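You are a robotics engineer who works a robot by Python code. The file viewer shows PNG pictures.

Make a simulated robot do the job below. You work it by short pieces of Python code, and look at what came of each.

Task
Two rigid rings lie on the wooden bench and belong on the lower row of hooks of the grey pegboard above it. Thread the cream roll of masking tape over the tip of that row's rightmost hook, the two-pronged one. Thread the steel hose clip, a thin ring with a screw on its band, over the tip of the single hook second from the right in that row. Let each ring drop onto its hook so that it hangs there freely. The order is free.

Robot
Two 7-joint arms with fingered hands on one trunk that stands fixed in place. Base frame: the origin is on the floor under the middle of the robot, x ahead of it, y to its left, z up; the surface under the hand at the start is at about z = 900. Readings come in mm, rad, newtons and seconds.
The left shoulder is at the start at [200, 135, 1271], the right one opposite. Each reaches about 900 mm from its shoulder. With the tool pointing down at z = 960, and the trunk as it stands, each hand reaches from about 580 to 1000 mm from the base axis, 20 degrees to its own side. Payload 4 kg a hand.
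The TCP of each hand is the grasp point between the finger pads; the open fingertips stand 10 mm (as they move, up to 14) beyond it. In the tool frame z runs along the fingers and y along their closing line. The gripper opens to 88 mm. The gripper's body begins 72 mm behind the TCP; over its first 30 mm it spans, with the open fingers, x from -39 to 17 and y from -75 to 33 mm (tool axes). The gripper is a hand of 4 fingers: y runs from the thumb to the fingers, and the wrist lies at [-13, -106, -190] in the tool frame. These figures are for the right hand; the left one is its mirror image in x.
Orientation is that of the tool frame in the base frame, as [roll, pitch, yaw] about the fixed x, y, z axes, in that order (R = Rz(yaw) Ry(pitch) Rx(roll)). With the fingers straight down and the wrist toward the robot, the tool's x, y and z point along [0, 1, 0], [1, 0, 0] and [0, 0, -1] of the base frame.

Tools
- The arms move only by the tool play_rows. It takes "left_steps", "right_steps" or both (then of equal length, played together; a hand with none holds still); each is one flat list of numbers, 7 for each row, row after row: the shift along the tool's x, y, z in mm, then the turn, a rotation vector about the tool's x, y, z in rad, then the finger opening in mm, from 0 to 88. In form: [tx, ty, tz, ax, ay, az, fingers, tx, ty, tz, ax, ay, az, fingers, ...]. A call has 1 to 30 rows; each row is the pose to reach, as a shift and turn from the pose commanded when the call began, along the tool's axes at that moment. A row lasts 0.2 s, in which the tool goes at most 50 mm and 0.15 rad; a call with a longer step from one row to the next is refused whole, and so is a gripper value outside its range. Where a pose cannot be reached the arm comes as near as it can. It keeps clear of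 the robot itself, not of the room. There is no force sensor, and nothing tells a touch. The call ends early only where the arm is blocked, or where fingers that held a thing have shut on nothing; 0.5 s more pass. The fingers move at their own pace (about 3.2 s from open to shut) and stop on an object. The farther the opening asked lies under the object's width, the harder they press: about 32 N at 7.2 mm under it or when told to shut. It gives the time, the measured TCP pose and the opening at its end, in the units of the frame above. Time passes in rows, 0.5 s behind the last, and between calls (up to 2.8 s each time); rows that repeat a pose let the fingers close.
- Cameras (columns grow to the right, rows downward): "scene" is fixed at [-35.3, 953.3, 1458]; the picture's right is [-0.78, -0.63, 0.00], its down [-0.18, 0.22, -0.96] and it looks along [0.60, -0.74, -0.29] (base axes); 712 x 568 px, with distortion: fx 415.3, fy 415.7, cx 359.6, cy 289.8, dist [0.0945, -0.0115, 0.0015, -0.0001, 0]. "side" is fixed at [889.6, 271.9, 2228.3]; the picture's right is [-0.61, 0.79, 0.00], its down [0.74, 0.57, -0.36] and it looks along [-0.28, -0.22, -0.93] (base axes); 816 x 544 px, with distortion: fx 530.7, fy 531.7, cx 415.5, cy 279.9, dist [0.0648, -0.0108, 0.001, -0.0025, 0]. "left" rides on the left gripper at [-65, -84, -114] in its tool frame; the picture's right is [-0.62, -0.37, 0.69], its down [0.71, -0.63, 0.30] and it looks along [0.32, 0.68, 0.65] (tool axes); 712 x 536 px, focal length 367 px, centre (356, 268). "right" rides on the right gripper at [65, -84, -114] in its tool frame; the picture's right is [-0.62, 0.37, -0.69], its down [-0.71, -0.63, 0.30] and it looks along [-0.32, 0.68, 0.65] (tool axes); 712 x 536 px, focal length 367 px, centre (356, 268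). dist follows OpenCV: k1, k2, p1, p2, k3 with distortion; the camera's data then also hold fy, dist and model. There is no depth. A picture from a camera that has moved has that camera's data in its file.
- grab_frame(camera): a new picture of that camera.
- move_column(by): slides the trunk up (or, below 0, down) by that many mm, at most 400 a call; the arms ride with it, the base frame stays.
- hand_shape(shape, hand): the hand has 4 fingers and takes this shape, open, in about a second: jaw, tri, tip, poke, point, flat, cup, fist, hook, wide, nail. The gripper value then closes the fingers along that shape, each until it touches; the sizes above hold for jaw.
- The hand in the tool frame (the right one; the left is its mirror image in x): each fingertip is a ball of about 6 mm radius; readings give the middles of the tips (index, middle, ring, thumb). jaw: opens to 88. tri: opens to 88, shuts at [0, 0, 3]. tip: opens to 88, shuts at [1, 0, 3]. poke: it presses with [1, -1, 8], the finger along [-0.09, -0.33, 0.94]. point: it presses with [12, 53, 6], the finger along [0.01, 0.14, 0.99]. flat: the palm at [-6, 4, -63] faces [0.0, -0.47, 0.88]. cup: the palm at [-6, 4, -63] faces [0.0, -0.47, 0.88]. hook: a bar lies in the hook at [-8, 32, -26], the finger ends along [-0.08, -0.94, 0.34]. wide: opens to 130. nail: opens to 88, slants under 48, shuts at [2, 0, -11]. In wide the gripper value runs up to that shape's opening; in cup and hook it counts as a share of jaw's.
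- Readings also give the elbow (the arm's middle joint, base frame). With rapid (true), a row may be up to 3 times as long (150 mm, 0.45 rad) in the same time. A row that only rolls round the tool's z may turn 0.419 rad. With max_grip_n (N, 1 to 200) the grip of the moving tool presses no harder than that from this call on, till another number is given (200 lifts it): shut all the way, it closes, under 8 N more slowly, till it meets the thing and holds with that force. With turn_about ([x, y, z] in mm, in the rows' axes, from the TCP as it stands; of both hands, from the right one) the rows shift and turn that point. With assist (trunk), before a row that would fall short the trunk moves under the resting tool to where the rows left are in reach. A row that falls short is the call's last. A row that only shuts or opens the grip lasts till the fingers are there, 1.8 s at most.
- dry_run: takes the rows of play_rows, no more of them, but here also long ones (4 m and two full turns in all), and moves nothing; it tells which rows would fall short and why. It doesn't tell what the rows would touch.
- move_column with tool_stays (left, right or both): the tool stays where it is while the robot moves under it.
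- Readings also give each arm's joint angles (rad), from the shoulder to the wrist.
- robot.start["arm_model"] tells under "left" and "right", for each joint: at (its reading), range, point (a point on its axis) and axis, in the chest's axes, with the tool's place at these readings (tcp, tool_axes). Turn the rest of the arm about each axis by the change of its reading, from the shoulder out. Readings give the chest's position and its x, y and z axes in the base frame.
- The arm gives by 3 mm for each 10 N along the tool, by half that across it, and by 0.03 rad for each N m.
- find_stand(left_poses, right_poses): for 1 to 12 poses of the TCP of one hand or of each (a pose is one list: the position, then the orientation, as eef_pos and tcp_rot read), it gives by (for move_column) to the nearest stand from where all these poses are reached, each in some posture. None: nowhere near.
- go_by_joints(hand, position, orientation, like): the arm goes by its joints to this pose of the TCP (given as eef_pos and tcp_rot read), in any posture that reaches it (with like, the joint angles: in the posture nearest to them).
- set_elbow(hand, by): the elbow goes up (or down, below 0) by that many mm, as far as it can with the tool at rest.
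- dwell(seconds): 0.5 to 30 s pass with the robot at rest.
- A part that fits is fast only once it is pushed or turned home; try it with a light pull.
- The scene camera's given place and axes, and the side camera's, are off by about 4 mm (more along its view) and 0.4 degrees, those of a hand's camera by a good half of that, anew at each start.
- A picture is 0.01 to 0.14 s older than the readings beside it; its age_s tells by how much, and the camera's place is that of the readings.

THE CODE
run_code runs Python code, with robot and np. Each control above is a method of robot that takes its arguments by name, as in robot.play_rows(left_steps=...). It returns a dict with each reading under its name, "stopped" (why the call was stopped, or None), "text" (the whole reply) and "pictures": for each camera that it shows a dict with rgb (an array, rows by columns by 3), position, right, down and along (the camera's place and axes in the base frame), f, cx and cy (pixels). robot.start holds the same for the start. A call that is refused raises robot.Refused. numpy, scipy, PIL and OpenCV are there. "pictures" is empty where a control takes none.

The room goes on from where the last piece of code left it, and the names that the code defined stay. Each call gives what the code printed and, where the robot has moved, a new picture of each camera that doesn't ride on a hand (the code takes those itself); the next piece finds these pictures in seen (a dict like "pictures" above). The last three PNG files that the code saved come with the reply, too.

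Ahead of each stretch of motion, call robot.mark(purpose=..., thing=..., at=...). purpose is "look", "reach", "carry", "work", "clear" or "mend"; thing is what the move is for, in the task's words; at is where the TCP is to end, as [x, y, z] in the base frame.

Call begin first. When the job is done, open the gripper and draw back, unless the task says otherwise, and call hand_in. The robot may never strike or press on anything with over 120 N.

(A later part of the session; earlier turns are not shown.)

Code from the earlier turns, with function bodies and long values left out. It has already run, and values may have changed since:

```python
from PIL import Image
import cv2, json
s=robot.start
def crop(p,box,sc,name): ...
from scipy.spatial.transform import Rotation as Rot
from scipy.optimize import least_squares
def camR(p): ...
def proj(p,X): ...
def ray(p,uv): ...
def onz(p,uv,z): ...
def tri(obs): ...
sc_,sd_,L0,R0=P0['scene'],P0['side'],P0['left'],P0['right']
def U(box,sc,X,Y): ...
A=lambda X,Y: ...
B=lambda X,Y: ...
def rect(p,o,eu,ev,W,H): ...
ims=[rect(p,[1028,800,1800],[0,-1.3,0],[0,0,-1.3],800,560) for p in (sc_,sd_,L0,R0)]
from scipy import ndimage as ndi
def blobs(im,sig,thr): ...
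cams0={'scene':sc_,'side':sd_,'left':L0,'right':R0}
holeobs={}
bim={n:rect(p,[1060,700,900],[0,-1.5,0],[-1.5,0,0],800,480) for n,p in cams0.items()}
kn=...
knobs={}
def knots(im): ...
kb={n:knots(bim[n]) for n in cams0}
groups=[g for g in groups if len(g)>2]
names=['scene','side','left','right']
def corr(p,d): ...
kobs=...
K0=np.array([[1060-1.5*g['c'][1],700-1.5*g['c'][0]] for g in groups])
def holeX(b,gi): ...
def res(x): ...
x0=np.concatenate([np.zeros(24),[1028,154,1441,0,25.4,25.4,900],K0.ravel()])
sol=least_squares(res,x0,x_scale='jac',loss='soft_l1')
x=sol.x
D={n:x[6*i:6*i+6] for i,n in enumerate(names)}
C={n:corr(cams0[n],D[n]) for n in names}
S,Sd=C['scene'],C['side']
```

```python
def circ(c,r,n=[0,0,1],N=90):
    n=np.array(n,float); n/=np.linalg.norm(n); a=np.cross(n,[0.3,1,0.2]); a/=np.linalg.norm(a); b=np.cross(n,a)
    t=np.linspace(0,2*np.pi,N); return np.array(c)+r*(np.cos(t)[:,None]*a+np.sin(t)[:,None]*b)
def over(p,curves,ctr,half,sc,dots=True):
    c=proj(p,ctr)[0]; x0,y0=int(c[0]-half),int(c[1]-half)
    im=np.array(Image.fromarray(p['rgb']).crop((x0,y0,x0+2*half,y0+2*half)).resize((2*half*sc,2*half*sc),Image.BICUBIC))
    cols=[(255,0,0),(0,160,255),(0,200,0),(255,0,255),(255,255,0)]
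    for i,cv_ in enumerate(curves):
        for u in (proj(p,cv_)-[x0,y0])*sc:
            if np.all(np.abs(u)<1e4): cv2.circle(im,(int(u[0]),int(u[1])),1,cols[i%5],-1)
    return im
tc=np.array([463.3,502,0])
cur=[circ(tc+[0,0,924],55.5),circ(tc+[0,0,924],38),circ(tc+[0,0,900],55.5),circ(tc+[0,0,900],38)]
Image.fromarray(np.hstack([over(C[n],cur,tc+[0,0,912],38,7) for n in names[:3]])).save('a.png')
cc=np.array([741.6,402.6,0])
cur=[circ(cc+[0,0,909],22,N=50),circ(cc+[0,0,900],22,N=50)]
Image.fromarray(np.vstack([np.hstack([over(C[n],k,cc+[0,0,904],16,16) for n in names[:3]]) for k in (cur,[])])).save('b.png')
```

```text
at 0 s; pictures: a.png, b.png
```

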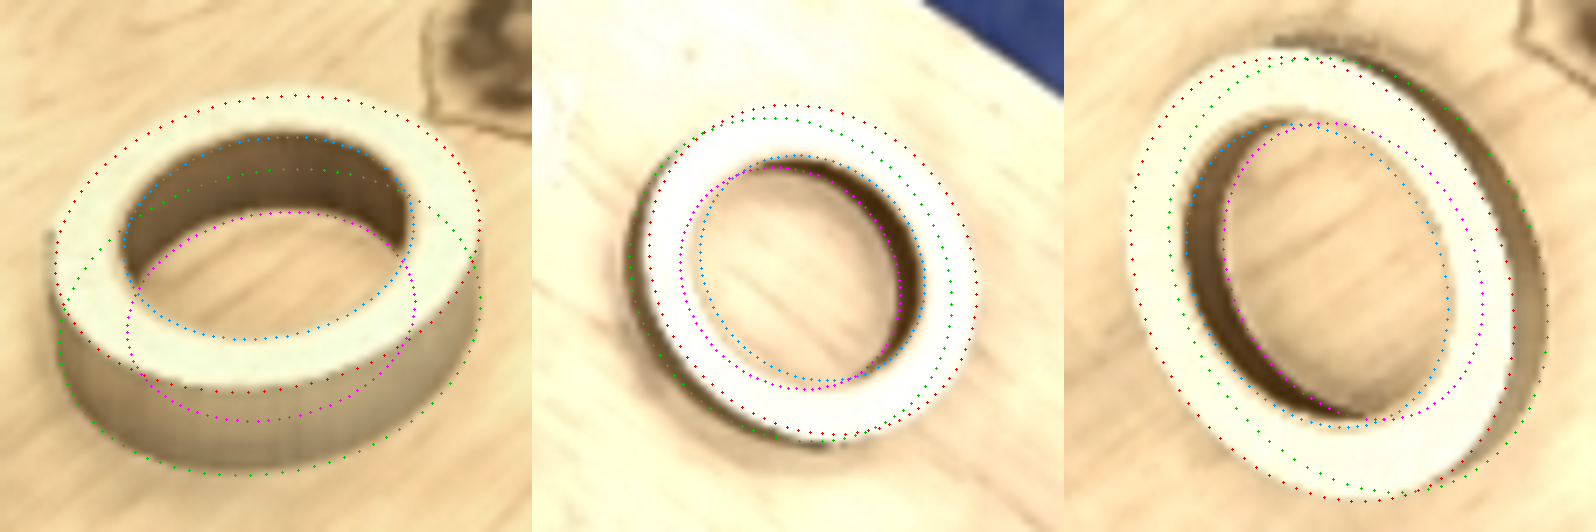

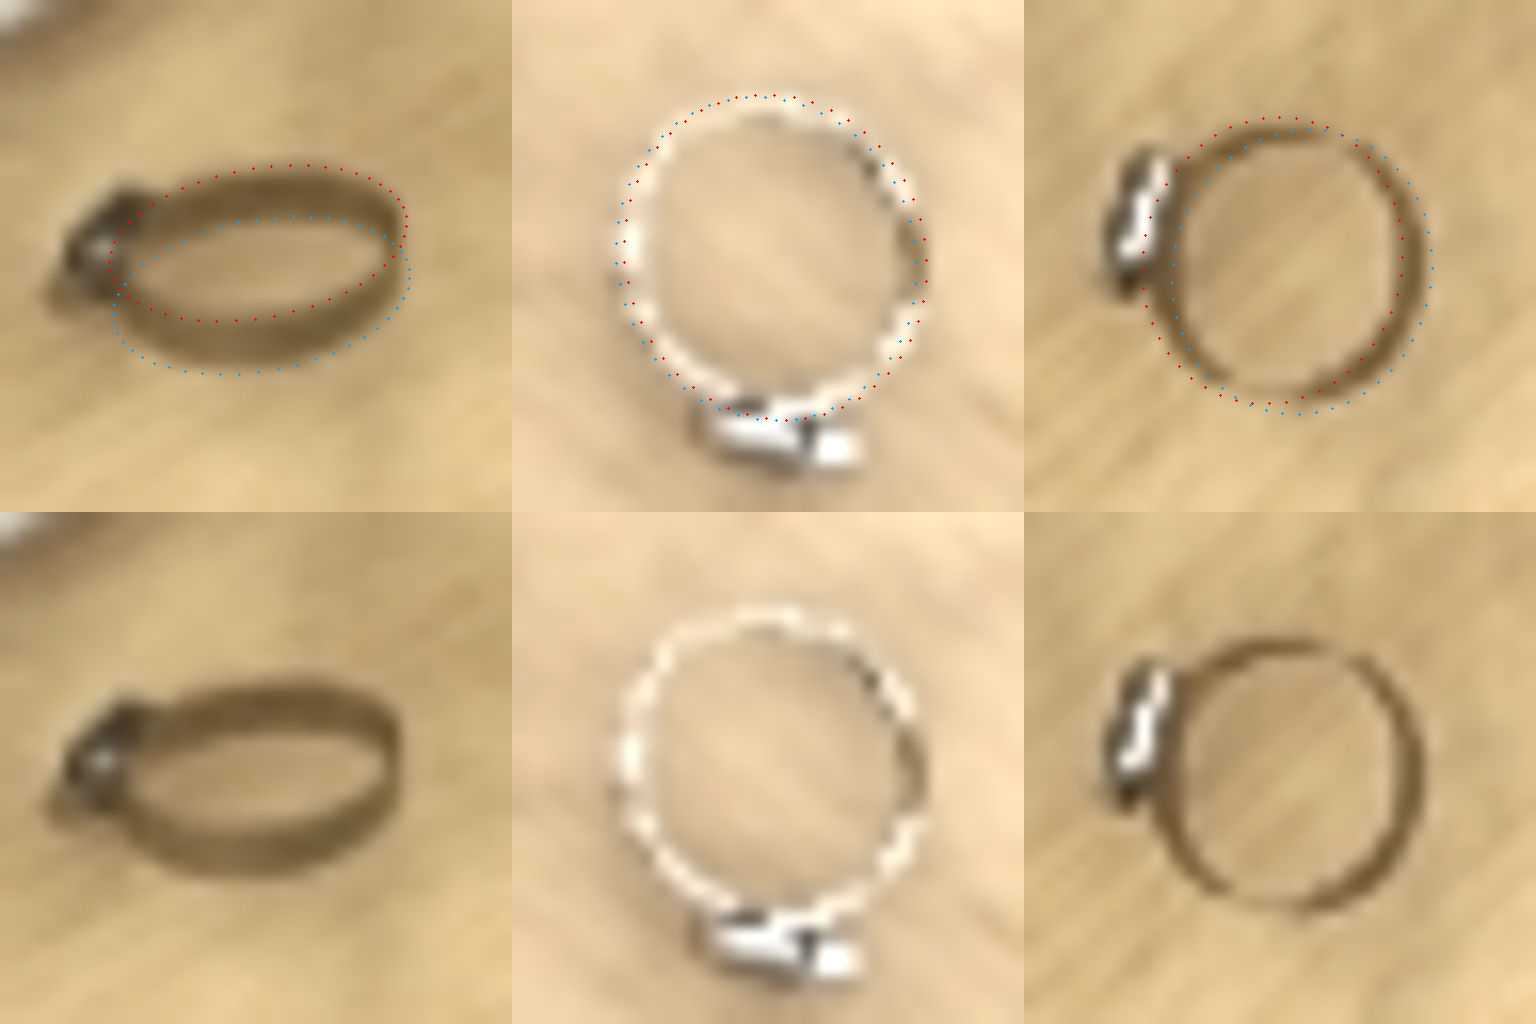

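```python
from scipy.spatial.transform import Slerp
def Rrpy(r): return Rot.from_euler('xyz',r).as_matrix()
def rpy(R): return Rot.from_matrix(R).as_euler('xyz')
def Ryz(y,z):
    z=np.array(z,float); z/=np.linalg.norm(z); y=np.array(y,float); y-=z*(y@z); y/=np.linalg.norm(y); return np.array([np.cross(y,z),y,z]).T
def Rdown(deg): a=np.radians(deg); return Ryz([np.cos(a),np.sin(a),0],[0,0,-1])
cmd={'p':np.array(s['left_eef_pos'],float),'R':Rrpy(s['left_tcp_rot']),'g':88.}
def rows_of(poses,c=None):
    c=c or cmd; out=[]
    for p,R,g in poses:
        out+=list(c['R'].T@(np.array(p)-c['p']))+list(Rot.from_matrix(c['R'].T@R).as_rotvec())+[g]
    return [float(v) for v in out]
def bez(P,t):
    P=[np.array(p,float) for p in P]
    while len(P)>1: P=[a*(1-t)+b*t for a,b in zip(P[:-1],P[1:])]
    return P[0]
def prof(n,a=0.25):
    t=(np.arange(n)+.5)/n; v=np.minimum(1,np.minimum(t,1-t)/a); return np.cumsum(v)/v.sum()
def path(ctrl,R1,g1,n,c=None,rw=(0,1),gw=(0,1),a=0.25):
    c=c or cmd; P=[c['p']]+list(ctrl); T=np.linspace(0,1,300); X=np.array([bez(P,t) for t in T])
    L=np.r_[0,np.cumsum(np.linalg.norm(np.diff(X,axis=0),axis=1))]+T*1e-6
    sl=Slerp([0,1],Rot.from_matrix([c['R'],R1])); out=[]
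    for i,u in enumerate(prof(n,a)):
        w=np.clip((u-rw[0])/(rw[1]-rw[0]),0,1); k=np.clip(((i+1)/n-gw[0])/(gw[1]-gw[0]),0,1)
        out.append((bez(P,np.interp(u*L[-1],L,T)),sl(w).as_matrix(),c['g']+(g1-c['g'])*k))
    return out
def steps(poses,c=None):
    c=c or cmd; Q=[(c['p'],c['R'],0)]+poses
    return max(np.linalg.norm(a[0]-b[0]) for a,b in zip(Q[:-1],Q[1:])),max(Rot.from_matrix(a[1].T@b[1]).magnitude() for a,b in zip(Q[:-1],Q[1:]))
log=[]
def play(poses,**kw):
    r=robot.play_rows(left_steps=rows_of(poses),**kw)
    cmd['p'],cmd['R'],cmd['g']=np.array(poses[-1][0],float),poses[-1][1],poses[-1][2]
    log.append(r); show(r); return r
def show(r):
    print('stopped',r['stopped'],'t',r['time_s'],'pos',r['left_eef_pos'],'err',np.array(r['left_eef_pos'])-cmd['p'],'rot err',Rot.from_matrix(Rrpy(r['left_tcp_rot'])@cmd['R'].T).as_rotvec())
    print('gap',r['left_finger_gap'],r['left_fingertips'],'\nq',r['left_joint angles'],'elbow',r['left_elbow'],'chest',r['chest position'])
    if r['stopped']: print(r['text'])
am=s['arm_model']['left']; CP=np.array(s['chest position']); CA=np.array(s['chest axes']).T
def fk(q):
    R=np.eye(3); t=np.zeros(3); pts=[]
    for qi,a0,pt,ax in zip(q,am['at'],am['point'],am['axis']):
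        pt=np.array(pt); pts.append(CP+CA@(R@pt+t)); Ri=Rot.from_rotvec(np.array(ax)*(qi-a0)).as_matrix()
        t=R@(pt-Ri@pt)+t; R=R@Ri
    return CP+CA@(R@np.array(am['tcp'])+t),CA@R@np.array(am['tool_axes']).T,np.array(pts)
lo,hi=np.array(am['range']).T
def ik(p,R,q0):
    def f(q):
        a,b,_=fk(q); return np.r_[a-p,300*Rot.from_matrix(b@R.T).as_rotvec(),2*(q-q0)]
    r=least_squares(f,np.clip(q0,lo+1e-3,hi-1e-3),bounds=(lo,hi)); return r.x,np.linalg.norm(r.fun[:6])
def sim(poses,q,every=3):
    for i,(p,R,g) in enumerate(poses):
        q,e=ik(p,R,q)
        if i%every==0 or i==len(poses)-1: P=fk(q)[2]; print(i,p.round(),q.round(2),round(e,1),'elb',P[3].round(),'wr',P[5].round())
    return q
tc=np.array([464.5,500.7,912.5])
Rt=Rdown(35); pt=tc-46.7*Rt[:,1]
p1=path([[500,420,1450],[pt[0]+20,pt[1]+25,1150],[pt[0],pt[1],965]],Rt,42,22,rw=(0,.9),gw=(.2,.8))
print(steps(p1)); q=sim(p1,np.array(am['at']))
print(robot.dry_run(left_steps=rows_of(p1))['text'])
c2={'p':np.array([pt[0],pt[1],917]),'R':Rt,'g':10}
Rh=Ryz([0,0,1],[1,0,0])
p2=path([[pt[0],pt[1],1080],[720,330,1330],[760,-60,1385],[890,-99,1385]],Rh,10,28,c=c2,rw=(.08,.9))
print(steps(p2,c2)); q=sim(p2,q)
q=sim([(np.array([985,-99,1385.]),Rh,0),(np.array([995,-99,1340.]),Rh,0)],q)
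```

```text
(np.float64(43.6893035705013), 0.041009070481402704)
0 [ 403.  226. 1603.] [-0.01 -0.51 -0.3   1.54  0.03  1.47 -0.29] 0.0 elb [  54.  146. 1603.] wr [ 297.  238. 1793.]
3 [ 422.  268. 1565.] [-0.   -0.49 -0.4   1.65  0.02  1.34 -0.35] 0.0 elb [  60.  149. 1606.] wr [ 316.  274. 1755.]
6 [ 448.  344. 1473.] [-0.01 -0.42 -0.62  1.87  0.04  1.02 -0.48] 0.0 elb [  81.  157. 1613.] wr [ 342.  338. 1662.]
9 [ 459.  407. 1358.] [-0.12 -0.28 -0.95  2.09  0.18  0.66 -0.69] 0.0 elb [ 126.  174. 1624.] wr [ 354.  388. 1548.]
12 [ 455.  451. 1235.] [ 0.08  0.2  -1.09  2.26  1.23  0.61 -1.69] 0.0 elb [ 285.  174. 1621.] wr [ 353.  419. 1425.]
15 [ 443.  475. 1107.] [ 0.34  0.64 -0.92  2.35  1.95  0.82 -2.25] 0.0 elb [ 410.  239. 1547.] wr [ 346.  431. 1296.]
18 [ 430.  477. 1000.] [ 0.44  0.99 -0.79  2.35  2.31  1.03 -2.45] 0.0 elb [ 473.  293. 1448.] wr [ 336.  427. 1190.]
21 [426. 474. 965.] [ 0.47  1.1  -0.74  2.33  2.4   1.1  -2.49] 0.0 elb [ 486.  306. 1412.] wr [ 332.  423. 1155.]
every row is in reach
left fingertips at the last pose, as now bent (base frame): [[469.0, 500.0, 961.0], [462.0, 512.0, 960.0], [454.0, 524.0, 963.0], [385.0, 448.0, 962.0]]
(np.float64(44.527277447070894), 0.09647758336116227)
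0 [426. 474. 920.] [ 0.49  1.22 -0.68  2.27  2.5   1.14 -2.53] 0.0 elb [ 496.  320. 1367.] wr [ 332.  423. 1110.]
3 [435. 469. 967.] [ 0.44  1.08 -0.73  2.33  2.42  1.08 -2.49] 0.0 elb [ 488.  299. 1416.] wr [ 341.  419. 1156.]
6 [ 479.  439. 1057.] [ 0.32  0.82 -0.79  2.47  2.39  1.1  -2.5 ] 0.0 elb [ 458.  249. 1498.] wr [ 353.  385. 1226.]
9 [ 548.  376. 1151.] [ 0.08  0.57 -0.82  2.57  2.52  1.13 -2.54] 6.8 elb [ 411.  179. 1562.] wr [ 383.  328. 1278.]
12 [ 618.  293. 1229.] [-0.38  0.49 -0.98  2.57  2.81  1.18 -2.52] 18.2 elb [ 385.   93. 1580.] wr [ 434.  256. 1307.]
15 [ 685.  196. 1292.] [-0.88  2.06 -2.09  2.53  2.86  1.35 -0.75] 22.0 elb [ 432.  -97. 1118.] wr [ 472.  147. 1325.]
18 [ 747.   88. 1340.] [-1.09  2.06 -2.13  2.29  2.86  0.85 -0.72] 39.6 elb [ 378. -142. 1120.] wr [ 532.   47. 1330.]
21 [ 810.  -21. 1373.] [-1.09  2.06 -2.23  1.89  2.86  0.35 -0.65] 61.6 elb [ 376. -145. 1122.] wr [ 612.  -59. 1324.]
24 [ 865.  -86. 1384.] [-0.95  2.06 -2.35  1.56  2.86  0.09 -0.55] 37.8 elb [ 412. -120. 1125.] wr [ 679. -104. 1305.]
27 [ 890.  -99. 1385.] [-0.87  2.06 -2.42  1.44  2.86  0.02 -0.49] 25.2 elb [ 431. -103. 1127.] wr [ 705. -108. 1295.]
0 [ 985.  -99. 1385.] [-0.6   1.95 -2.57  0.98  2.84 -0.2  -0.33] 0.0 elb [ 497.  -44. 1166.] wr [ 795.  -86. 1279.]
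1 [ 995.  -99. 1340.] [-0.58  1.99 -2.56  0.89  2.85 -0.31 -0.32] 0.0 elb [ 498.  -35. 1155.] wr [ 805.  -86. 1234.]
at 0 s; pictures: scene, side
```

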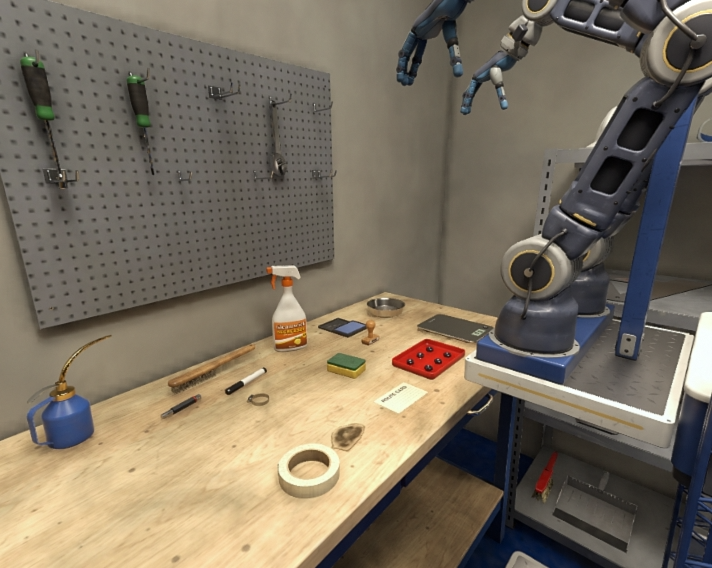

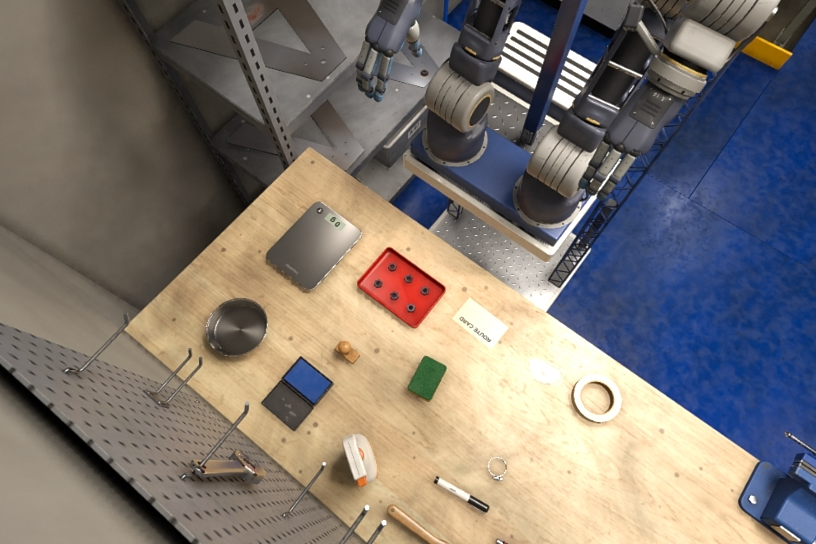

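```python
def ik3(p,R,q0,q3):
    def f(q):
        a,b,_=fk(q); return np.r_[a-p,300*Rot.from_matrix(b@R.T).as_rotvec(),100*(q[2]-q3)]
    r=least_squares(f,np.clip(q0,lo+1e-3,hi-1e-3),bounds=(lo,hi)); return r.x,np.linalg.norm(r.fun[:6])
def Rfwd(deg): a=np.radians(deg); return Ryz([0,np.sin(a),np.cos(a)],[1,0,0])
seed=np.array([0.5,1.0,-0.3,2,0,-1,0])
def rep(tag,p,R,q3s=(0,-0.3,-0.6)):
    for q3 in q3s:
        q,e=ik3(np.array(p,float),R,seed,q3); P=fk(q)[2]; print(tag,q.round(2),round(e,1),'elb',P[3].round(),'wr',P[5].round())
for yaw in (35,50): R=Rdown(yaw); rep('tape%d'%yaw,tc-46.7*R[:,1],R)
for ro in (0,-30,-50):
    R=Rfwd(ro)
    rep('pre%d'%ro,np.array([900,-99,1431])-46.7*R[:,1],R); rep('on%d'%ro,np.array([990,-99,1388])-46.7*R[:,1],R)
for yaw in (40,90,130,-10,-50): rep('clip%d'%yaw,[742,402,915],Rdown(yaw),(-0.3,))
for ro in (90,60,0,-60,-90): rep('cliphook%d'%ro,[930,156,1435],Rfwd(ro),(0,-0.6))
r=robot.dry_run(left_steps=rows_of(p1)); print({k:v for k,v in r.items() if k!='pictures'})
```

```text
tape35 [ 1.14  1.03 -0.    2.26 -0.45 -0.78 -0.11] 0.0 elb [ 337.  433. 1424.] wr [ 332.  423. 1102.]
tape35 [ 0.85  1.07 -0.3   2.26 -0.57 -0.92  0.22] 0.0 elb [ 411.  392. 1413.] wr [ 332.  423. 1102.]
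tape35 [ 0.56  1.2  -0.6   2.26 -0.62 -1.1   0.54] 0.0 elb [ 482.  337. 1374.] wr [ 332.  423. 1102.]
tape50 [ 1.02  1.04 -0.    2.3  -0.12 -0.84 -0.04] 0.0 elb [ 371.  415. 1423.] wr [ 357.  392. 1102.]
tape50 [ 0.73  1.08 -0.3   2.3  -0.27 -0.9   0.33] 0.0 elb [ 442.  364. 1411.] wr [ 357.  392. 1102.]
tape50 [ 0.43  1.21 -0.6   2.3  -0.38 -1.01  0.71] 0.0 elb [ 507.  298. 1371.] wr [ 357.  392. 1102.]
pre0 [-0.41  0.88  0.    1.46  0.32 -1.46 -0.29] 0.0 elb [ 475.   15. 1474.] wr [ 710.  -86. 1278.]
pre0 [-0.6   0.9  -0.3   1.46  0.47 -1.4  -0.14] 0.0 elb [ 457.  -27. 1468.] wr [ 710.  -86. 1278.]
pre0 [-0.77  0.97 -0.6   1.46  0.61 -1.31  0.02] 0.0 elb [ 439.  -70. 1451.] wr [ 710.  -86. 1278.]
on0 [-0.35  1.19  0.    0.93  0.3  -1.24 -0.32] 0.0 elb [ 526.   14. 1371.] wr [ 800.  -86. 1235.]
on0 [-0.48  1.21 -0.3   0.93  0.5  -1.19 -0.19] 0.0 elb [ 515.  -17. 1367.] wr [ 800.  -86. 1235.]
on0 [-0.59  1.26 -0.6   0.93  0.7  -1.11 -0.06] 0.0 elb [ 503.  -46. 1353.] wr [ 800.  -86. 1235.]
pre-30 [-0.28  0.77  0.    1.58 -0.07 -1.33 -0.57] 0.0 elb [ 467.   58. 1504.] wr [ 710.  -12. 1305.]
pre-30 [-0.48  0.79 -0.3   1.58  0.03 -1.33 -0.4 ] 0.0 elb [ 455.   14. 1499.] wr [ 710.  -12. 1305.]
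pre-30 [-0.67  0.86 -0.6   1.58  0.14 -1.32 -0.23] 0.0 elb [ 443.  -31. 1483.] wr [ 710.  -12. 1305.]
on-30 [-0.24  1.07  0.    1.1  -0.11 -1.16 -0.52] 0.0 elb [ 524.   55. 1413.] wr [ 800.  -12. 1262.]
on-30 [-0.39  1.09 -0.3   1.1   0.04 -1.16 -0.36] 0.0 elb [ 515.   18. 1407.] wr [ 800.  -12. 1262.]
on-30 [-0.52  1.15 -0.6   1.1   0.21 -1.14 -0.19] 0.0 elb [ 506.  -18. 1392.] wr [ 800.  -12. 1262.]
pre-50 [-0.21  0.69  0.    1.6  -0.32 -1.16 -0.72] 0.0 elb [ 452.   81. 1526.] wr [ 710.   26. 1343.]
pre-50 [-0.41  0.71 -0.3   1.6  -0.25 -1.2  -0.57] 0.0 elb [ 443.   39. 1522.] wr [ 710.   26. 1343.]
pre-50 [-0.61  0.77 -0.6   1.6  -0.17 -1.23 -0.4 ] 0.0 elb [ 436.   -4. 1508.] wr [ 710.   26. 1343.]
on-50 [-0.18  0.99  0.    1.15 -0.38 -1.02 -0.64] 0.0 elb [ 515.   77. 1440.] wr [ 800.   26. 1300.]
on-50 [-0.33  1.   -0.3   1.15 -0.25 -1.06 -0.48] 0.0 elb [ 509.   40. 1435.] wr [ 800.   26. 1300.]
on-50 [-0.47  1.06 -0.6   1.15 -0.11 -1.09 -0.31] 0.0 elb [ 503.    3. 1420.] wr [ 800.   26. 1300.]
clip40 [ 0.22  1.18 -0.3   1.61 -0.06 -0.22  0.51] 0.0 elb [ 535.  220. 1378.] wr [ 653.  344. 1105.]
clip90 [ 0.11  1.26 -0.3   1.35  2.41 -0.54 -1.13] 0.0 elb [ 550.  185. 1348.] wr [ 729.  296. 1105.]
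clip130 [ 0.17  1.44 -0.3   0.86  2.84 -1.16 -0.96] 0.0 elb [ 555.  206. 1283.] wr [ 800.  313. 1105.]
clip-10 [ 0.4   1.22 -0.3   1.46 -1.38 -0.64  0.94] 0.0 elb [ 518.  281. 1361.] wr [ 640.  433. 1105.]
clip-50 [ 0.49  1.36 -0.3   1.06 -1.96 -1.04  0.92] 0.0 elb [ 512.  313. 1311.] wr [ 684.  491. 1105.]
cliphook90 [-0.15  0.65  0.    1.4   1.15 -0.9   0.63] 0.0 elb [ 443.   96. 1537.] wr [ 740.   50. 1422.]
cliphook90 [-0.52  0.72 -0.6   1.4   1.36 -0.65  0.75] 0.0 elb [ 436.   23. 1523.] wr [ 740.   50. 1422.]
cliphook60 [-0.12  0.7   0.    1.48  0.74 -1.13  0.52] 0.0 elb [ 459.  104. 1523.] wr [ 740.   71. 1371.]
cliphook60 [-0.49  0.78 -0.6   1.48  0.92 -0.91  0.75] 0.0 elb [ 452.   23. 1506.] wr [ 740.   71. 1371.]
cliphook0 [ 0.06  0.76 -0.    1.52 -0.05 -1.35  0.05] 0.0 elb [ 473.  152. 1508.] wr [ 740.  169. 1329.]
cliphook0 [-0.32  0.84 -0.6   1.52  0.18 -1.33  0.37] 0.0 elb [ 481.   65. 1489.] wr [ 740.  169. 1329.]
cliphook-60 [ 0.22  0.7  -0.    1.41 -0.85 -1.14 -0.39] 0.0 elb [ 453.  191. 1524.] wr [ 740.  254. 1393.]
cliphook-60 [-0.14  0.77 -0.6   1.41 -0.62 -1.33 -0.17] 0.0 elb [ 473.  116. 1508.] wr [ 740.  254. 1393.]
cliphook-90 [ 0.23  0.65 -0.    1.32 -1.26 -0.94 -0.5 ] 0.0 elb [ 439.  191. 1537.] wr [ 740.  262. 1448.]
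cliphook-90 [-0.12  0.71 -0.6   1.32 -1.02 -1.17 -0.38] 0.0 elb [ 459.  124. 1524.] wr [ 740.  262. 1448.]
{'stopped': None, 'text': 'every row is in reach\nleft fingertips at the last pose, as now bent (base frame): [[469.0, 500.0, 961.0], [462.0, 512.0, 960.0], [454.0, 524.0, 963.0], [385.0, 448.0, 962.0]]', 'every row is in reach': '', 'left fingertips at the last pose, as now bent (base frame)': [[469.0, 500.0, 961.0], [462.0, 512.0, 960.0], [454.0, 524.0, 963.0], [385.0, 448.0, 962.0]]}
at 0 s; pictures: scene, side
```

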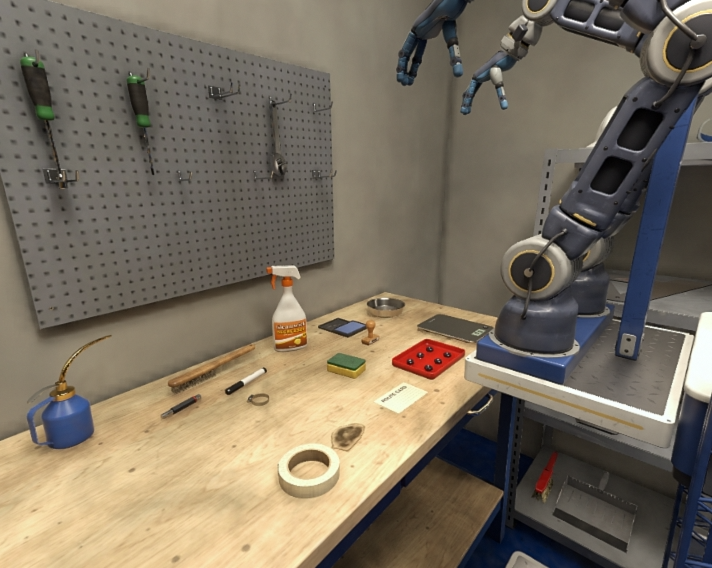

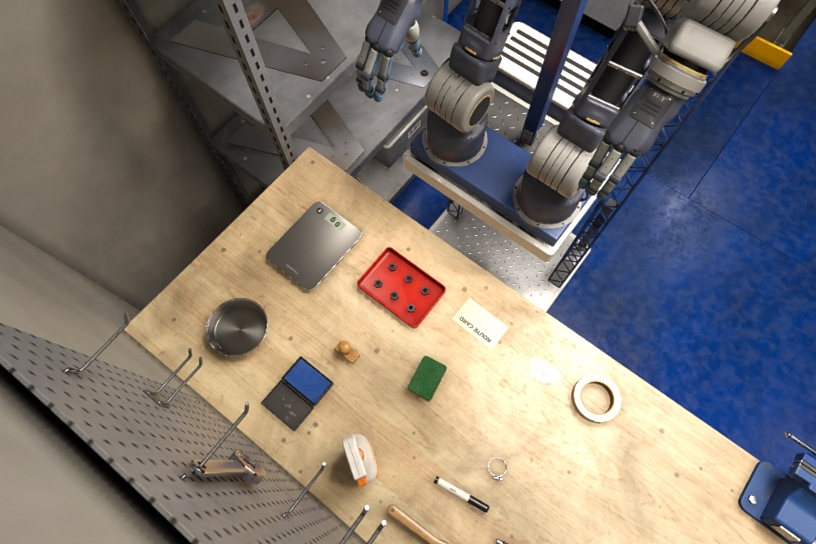

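```python
def jpath(q0,q1,p1,R1,g1,n,c=None,gw=(0,1),a=0.25):
    c=c or cmd; a0,b0,_=fk(q0); a1,b1,_=fk(q1); out=[]
    e0=Rot.from_matrix(c['R']@b0.T).as_rotvec(); e1=Rot.from_matrix(R1@b1.T).as_rotvec()
    for i,u in enumerate(prof(n,a)):
        p,R,_=fk(q0+(q1-q0)*u); k=np.clip(((i+1)/n-gw[0])/(gw[1]-gw[0]),0,1)
        out.append((p+(c['p']-a0)*(1-u)+(p1-a1)*u,(Rot.from_rotvec(e0*(1-u)+e1*u)*Rot.from_matrix(R)).as_matrix(),c['g']+(g1-c['g'])*k))
    return out
Rt=Rdown(52); pt=tc-46.7*Rt[:,1]; pre=np.array([pt[0],pt[1],975.])
q1,e=ik3(pre,Rt,seed,-0.15); print(q1,e)
p1=jpath(np.array(am['at']),q1,pre,Rt,42,22,gw=(.25,.85)); print(steps(p1))
for p,R,g in p1[::3]: print(p.round(),R[:,2],round(g))
robot.mark(purpose='reach',thing='cream roll of masking tape',at=[float(pt[0]),float(pt[1]),917.])
r=robot.hand_shape(shape='tri',hand='left'); show(r)
def grab(n):
    p=robot.grab_frame(camera=n)['pictures'][n]; q=corr(p,D[n]); q['raw']=p; return q
l=grab('left'); Image.fromarray(l['rgb']).save('a.png')
crop(grab('scene'),(370,0,520,120),6,'b.png')
print(robot.dry_run(left_steps=rows_of(p1))['text'])
```

```text
[ 0.865  0.841 -0.15   2.395 -0.183 -0.748  0.156] 3.890156928761325e-13
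(np.float64(53.906755571431404), 0.07723812165991392)
[ 406.  225. 1603.] [-0.001  0.003 -1.   ] 88
[ 466.  250. 1568.] [-0.012  0.028 -1.   ] 88
[ 556.  322. 1470.] [-0.04   0.079 -0.996] 83
[ 593.  404. 1341.] [-0.071  0.114 -0.991] 72
[ 574.  465. 1204.] [-0.087  0.116 -0.989] 62
[ 516.  489. 1079.] [-0.07   0.078 -0.994] 51
[456. 474. 997.] [-0.023  0.022 -0.999] 42
[436. 464. 975.] [ 0.  0. -1.] 42
stopped None t 0.9 pos [401.6, 223.6, 1604.7] err [ 0.3  0.1 -0.5] rot err [0. 0. 0.]
gap 86.1 [[-6.8, 49.1, 2.3], [6.9, 49.8, 3.0], [20.9, -6.0, -40.3], [-0.5, -49.7, 1.3]] 
q [-0.009, -0.515, -0.304, 1.539, 0.033, 1.477, -0.297] elbow [53.0, 145.4, 1598.0] chest [200.1, -3.0, 1271.8]
every row is in reach
left fingertips at the last pose, as now bent (base frame): [[471.0, 501.0, 971.0], [461.0, 510.0, 970.0], [415.0, 474.0, 1015.0], [405.0, 427.0, 972.0]]
at 1 s; pictures: scene, side, a.png, b.png
```

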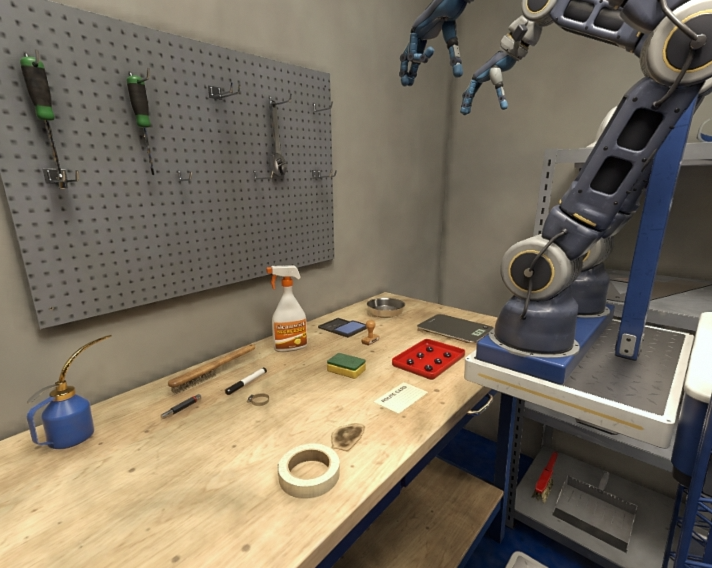

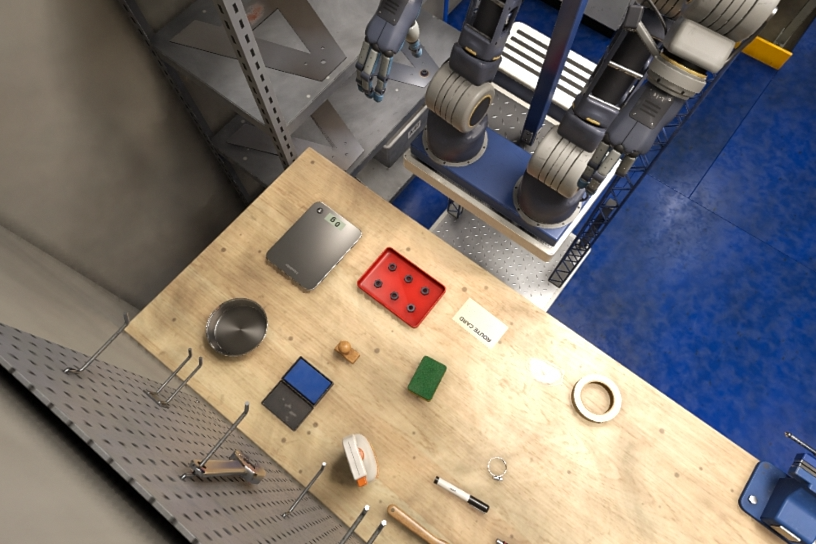

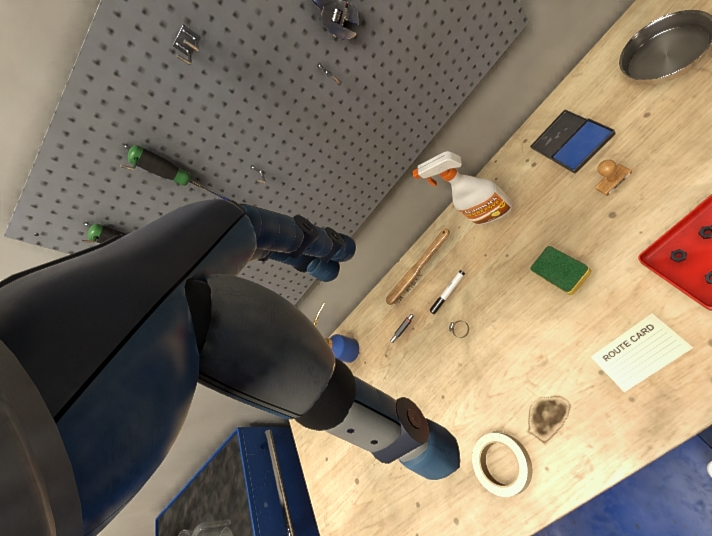

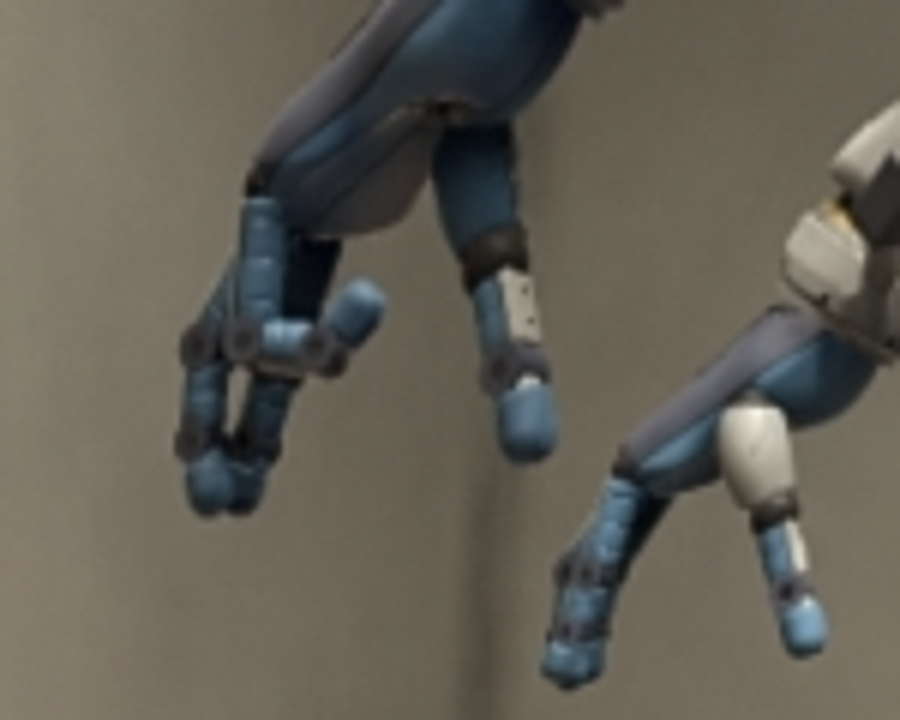

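```python
p1=jpath(np.array(am['at']),q1,pre,Rt,42,25,gw=(.25,.85)); print(steps(p1))
r=play(p1)
l1=grab('left')
tcz=np.array([tc[0],tc[1],0])
cur=[circ(tcz+[0,0,925],55.5),circ(tcz+[0,0,925],38),circ(tcz+[0,0,900],55.5),circ(tcz+[0,0,900],38),circ(cc+[0,0,908],21)]
def full(p,curves,sc=2):
    im=cv2.resize(p['rgb'],None,fx=sc,fy=sc,interpolation=cv2.INTER_CUBIC)
    cols=[(255,0,0),(0,160,255),(0,200,0),(255,0,255),(255,255,0)]
    for i,cv_ in enumerate(curves):
        for u in proj(p,cv_)*sc:
            if np.all(np.abs(u)<1e4): cv2.circle(im,(int(u[0]),int(u[1])),1,cols[i%5],-1)
    return Image.fromarray(im)
full(l1,cur).save('a.png')
```

```text
(np.float64(47.506731041308285), 0.06710254714464221)
stopped None t 7.0 pos [437.1, 465.0, 973.3] err [ 1.351  1.1   -1.7  ] rot err [-0.002  0.004 -0.002]
gap 40.7 [[-7.0, 26.9, 3.2], [6.8, 27.1, 2.2], [20.4, -6.3, -46.1], [0.2, -28.4, 2.0]] 
q [1.103, 0.845, 0.098, 2.384, -0.031, -0.719, -0.126] elbow [338.1, 395.0, 1484.4] chest [201.1, -2.3, 1271.3]
at 7 s; pictures: scene, side, a.png
```

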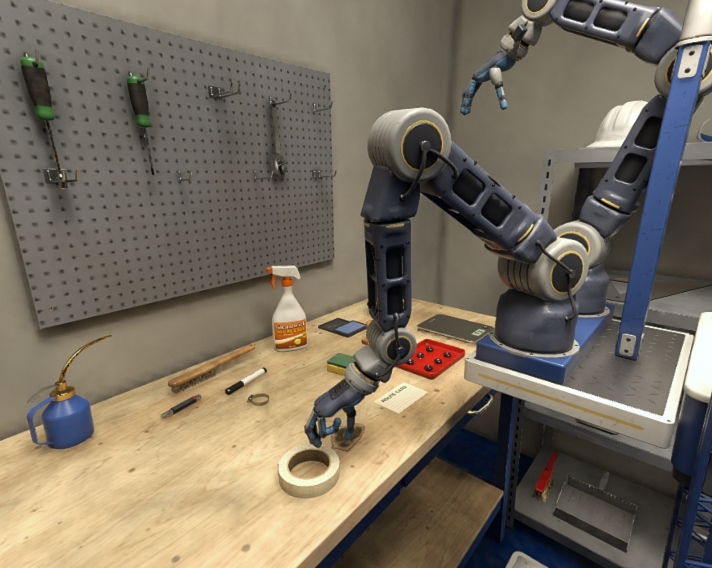

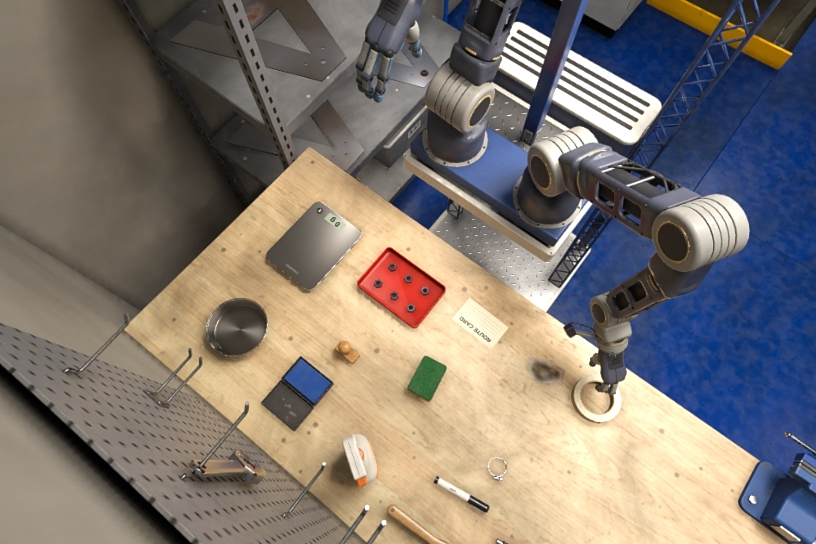

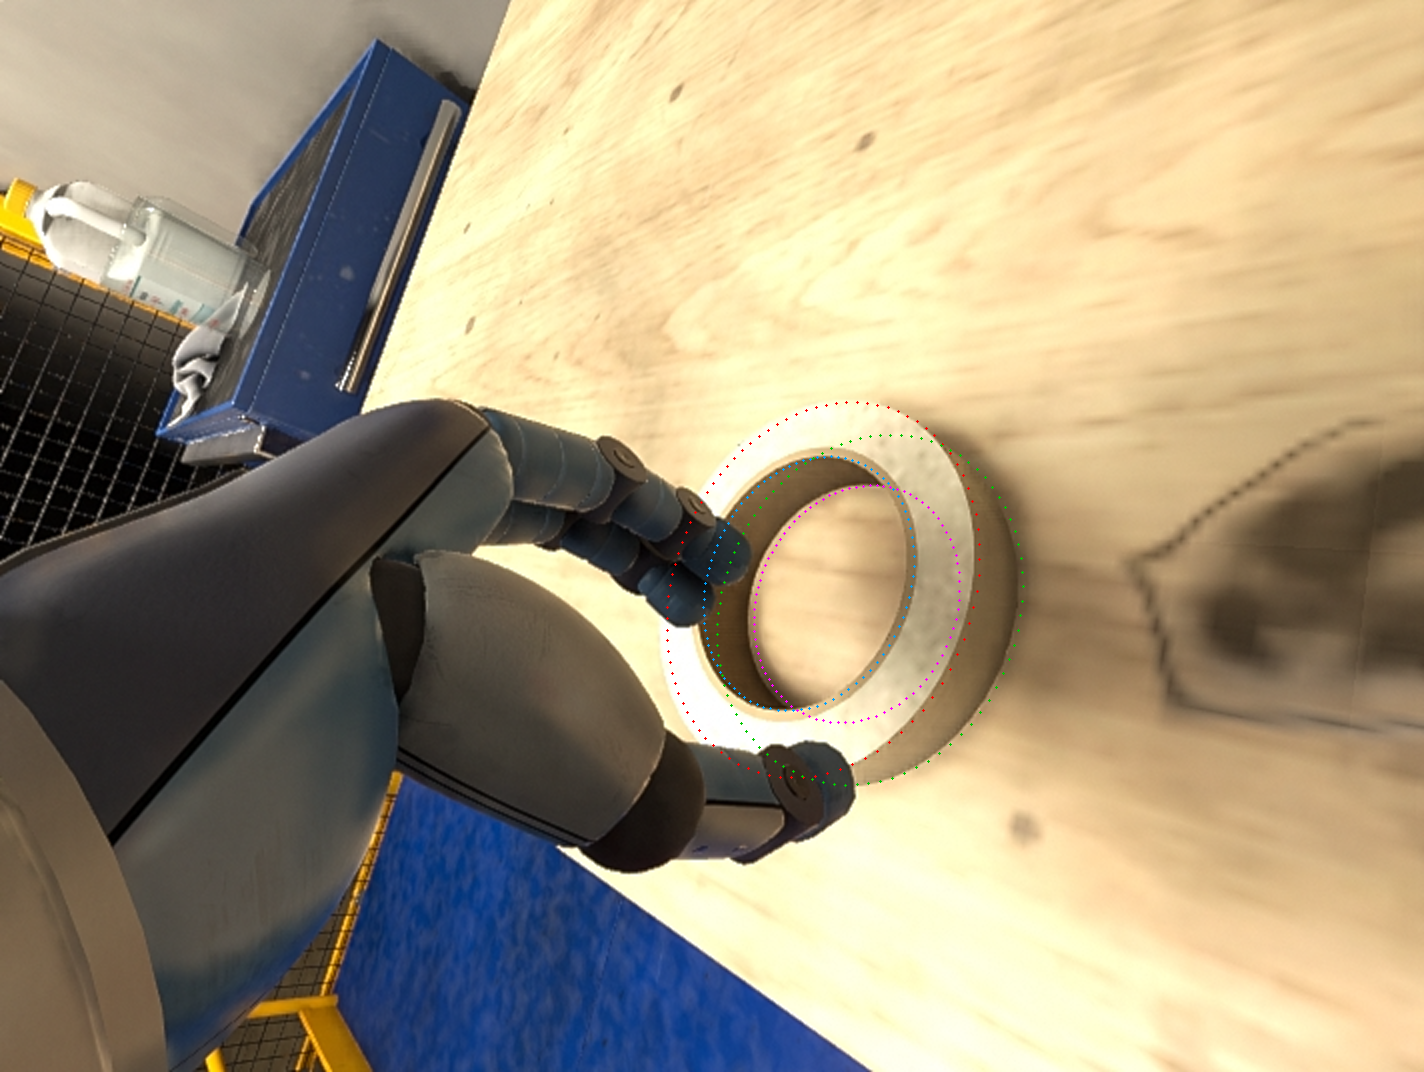

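```python
g=np.array([pt[0]-1.5,pt[1]-0.7,915.3])
p=path([g],Rt,42,5); p.append((g,Rt,0))
r=play(p,max_grip_n=22)
l2=grab('left'); full(l2,cur).save('a.png')
crop(grab('scene'),(260,390,400,510),6,'b.png')
```

```text
stopped None t 13.1 pos [437.0, 469.1, 925.2] err [2.751 5.9   9.9  ] rot err [ 0.022 -0.005 -0.003]
gap 6.5 [[-6.2, -2.1, 2.0], [7.6, 14.6, -4.7], [20.9, -4.7, -50.6], [3.8, -2.1, 1.3]] 
q [1.105, 1.011, 0.094, 2.316, -0.031, -0.841, -0.152] elbow [350.5, 426.3, 1434.4] chest [200.8, -2.6, 1271.5]
at 15 s; pictures: scene, side, a.png, b.png
```

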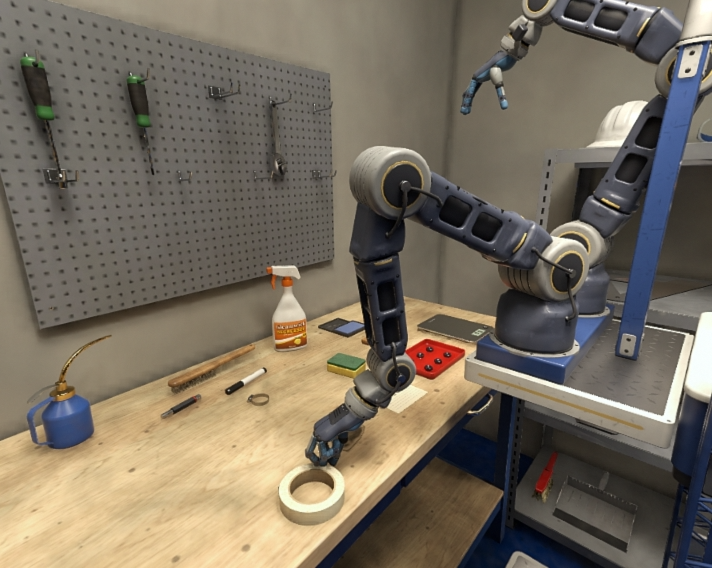

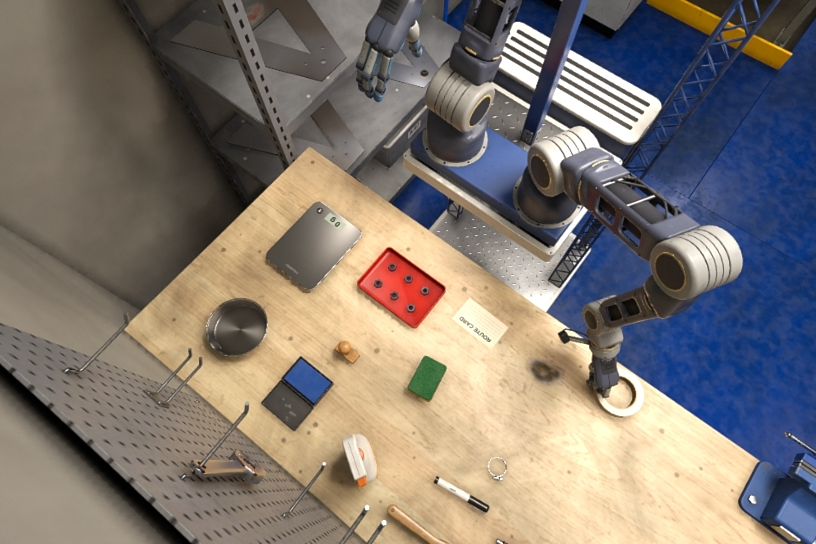

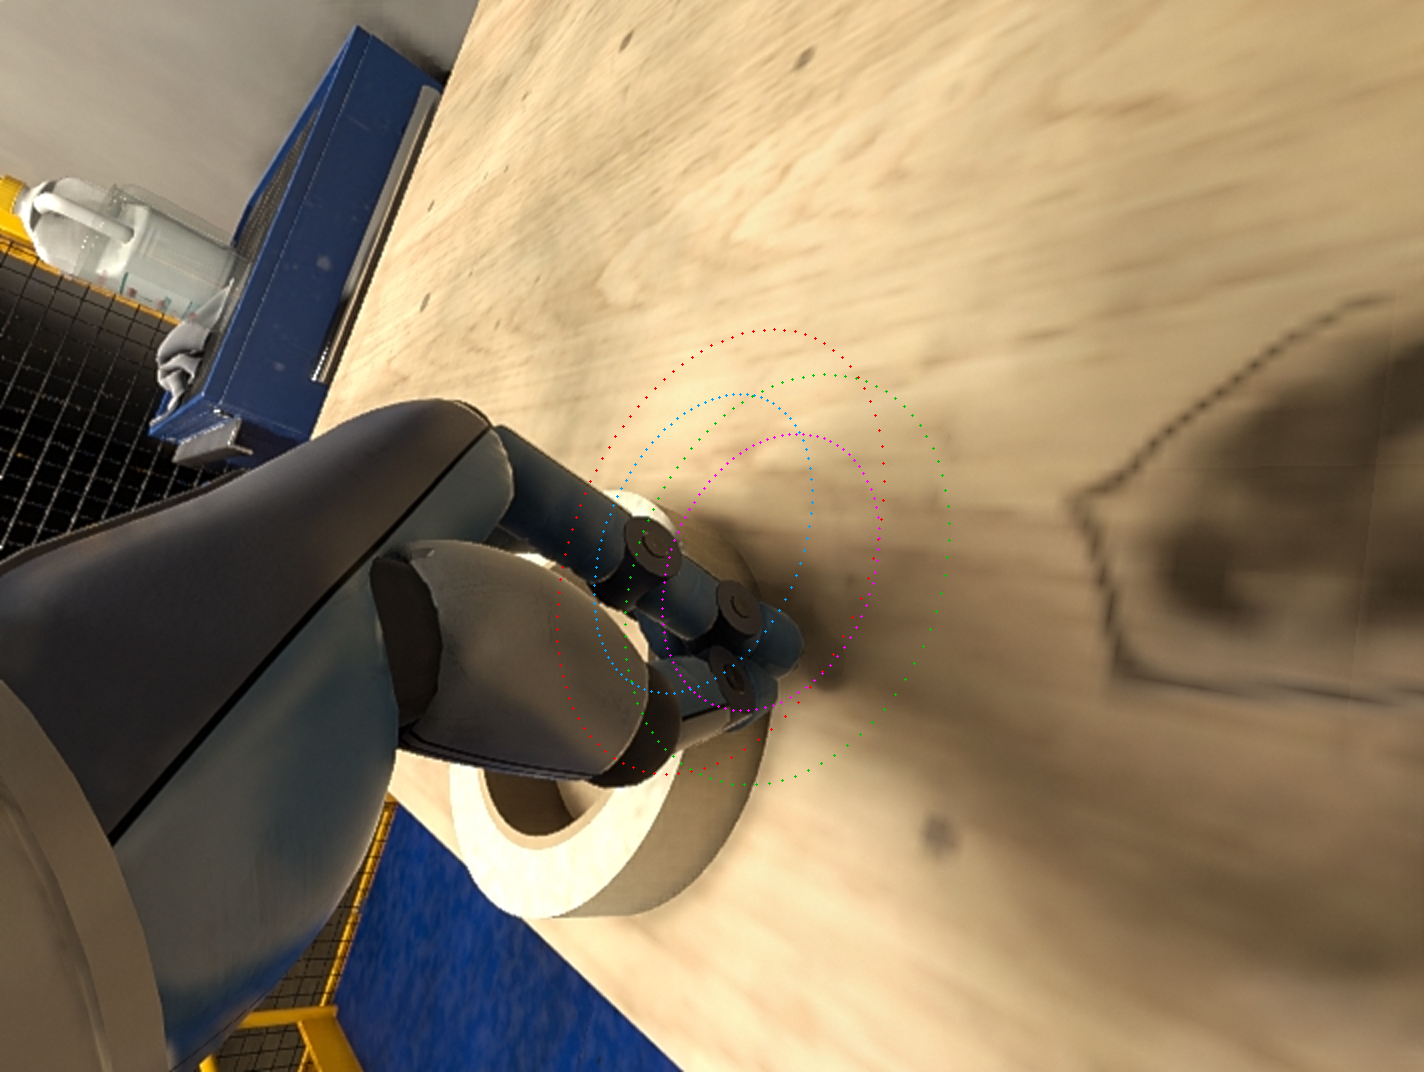

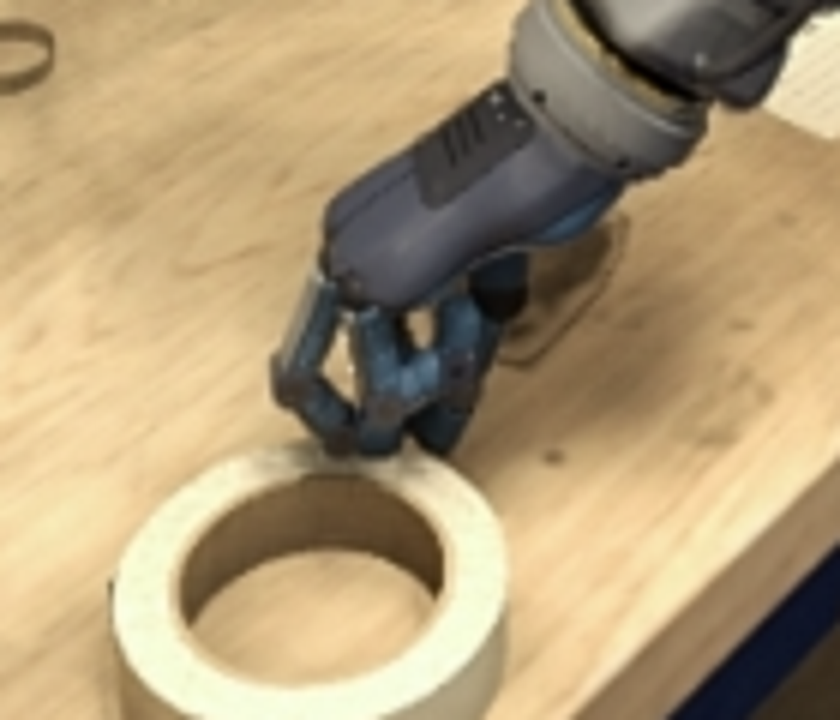

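```python
print(r['text'])
Sg,Sdg=grab('scene'),grab('side')
t1=onz(Sg,U((260,390),6,311,585),925); t2=onz(Sdg,(620,392),925); print(t1,t2)
tc=np.array([*((t1+t2)/2)[:2],912.5])
Rt=Rdown(50); pt=tc-46.7*Rt[:,1]; print(tc,pt)
robot.mark(purpose='mend',thing='cream roll of masking tape',at=[float(pt[0]),float(pt[1]),952.])
c0=cmd['p']
p=path([c0+[0,0,40],c0+[0,0,45],[pt[0],pt[1],960],[pt[0],pt[1],952]],Rt,40,9)
p=[(a,b,40) for a,b,_ in p]
r=play(p)
l3=grab('left'); Sg,Sdg=grab('scene'),grab('side')
def tapecur(tc):
    tcz=np.array([tc[0],tc[1],0]); return [circ(tcz+[0,0,925],55.5),circ(tcz+[0,0,925],38),circ(tcz+[0,0,900],55.5),circ(tcz+[0,0,900],38)]
full(l3,tapecur(tc)).save('a.png')
Image.fromarray(np.hstack([over(c_,tapecur(tc),tc+[0,0,15],55,7) for c_ in (Sg,Sdg)])).save('b.png')
```

```text
time_s: 13.1
left_eef_pos: [437.0, 469.1, 925.2]
left_tcp_rot: [3.121, -0.01, 2.475]
left_finger_gap: 6.5
left_shape: tri
left_fingertips: [[-6.2, -2.1, 2.0], [7.6, 14.6, -4.7], [20.9, -4.7, -50.6], [3.8, -2.1, 1.3]]
left_joint angles: [1.105, 1.011, 0.094, 2.316, -0.031, -0.841, -0.152]
left_elbow: [350.5, 426.3, 1434.4]
right_eef_pos: [449.8, -105.3, 1583.8]
right_tcp_rot: [3.141, -0.003, 1.569]
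right_finger_gap: 87.6
right_shape: jaw
right_fingertips: [[6.0, 48.7, 2.3], [-9.3, 50.7, 3.0], [-22.7, 49.6, 0.4], [0.2, -50.0, 1.2]]
right_joint angles: [0.066, -0.48, 0.082, 1.621, 0.026, 1.353, 0.023]
right_elbow: [66.9, -123.8, 1606.9]
left joints allow a turn about the tool's z of: [5.76, -5.934]
trunk travel left (down, up): [-726.0, 44.0]
chest position: [200.8, -2.6, 1271.5]
chest axes: [[1.0, 0.0, -0.0004], [0.0, 1.0, 0.0021], [0.0004, -0.0021, 1.0]]
[418.071 539.632 925.   ] [420.373 536.808 925.   ]
[419.222 538.22  912.5  ] [389.204 502.446 912.5  ]
stopped None t 17.0 pos [389.0, 505.6, 952.3] err [-0.204  3.154  0.3  ] rot err [-0.005  0.    -0.002]
gap 40.7 [[-7.6, 26.3, 2.6], [6.6, 26.7, 3.1], [21.2, -6.0, -46.7], [0.6, -27.0, 2.4]] 
q [1.29, 0.916, 0.077, 2.304, -0.272, -0.696, -0.126] elbow [290.2, 431.5, 1461.7] chest [201.1, -2.3, 1271.4]
at 17 s; pictures: scene, side, a.png, b.png
```

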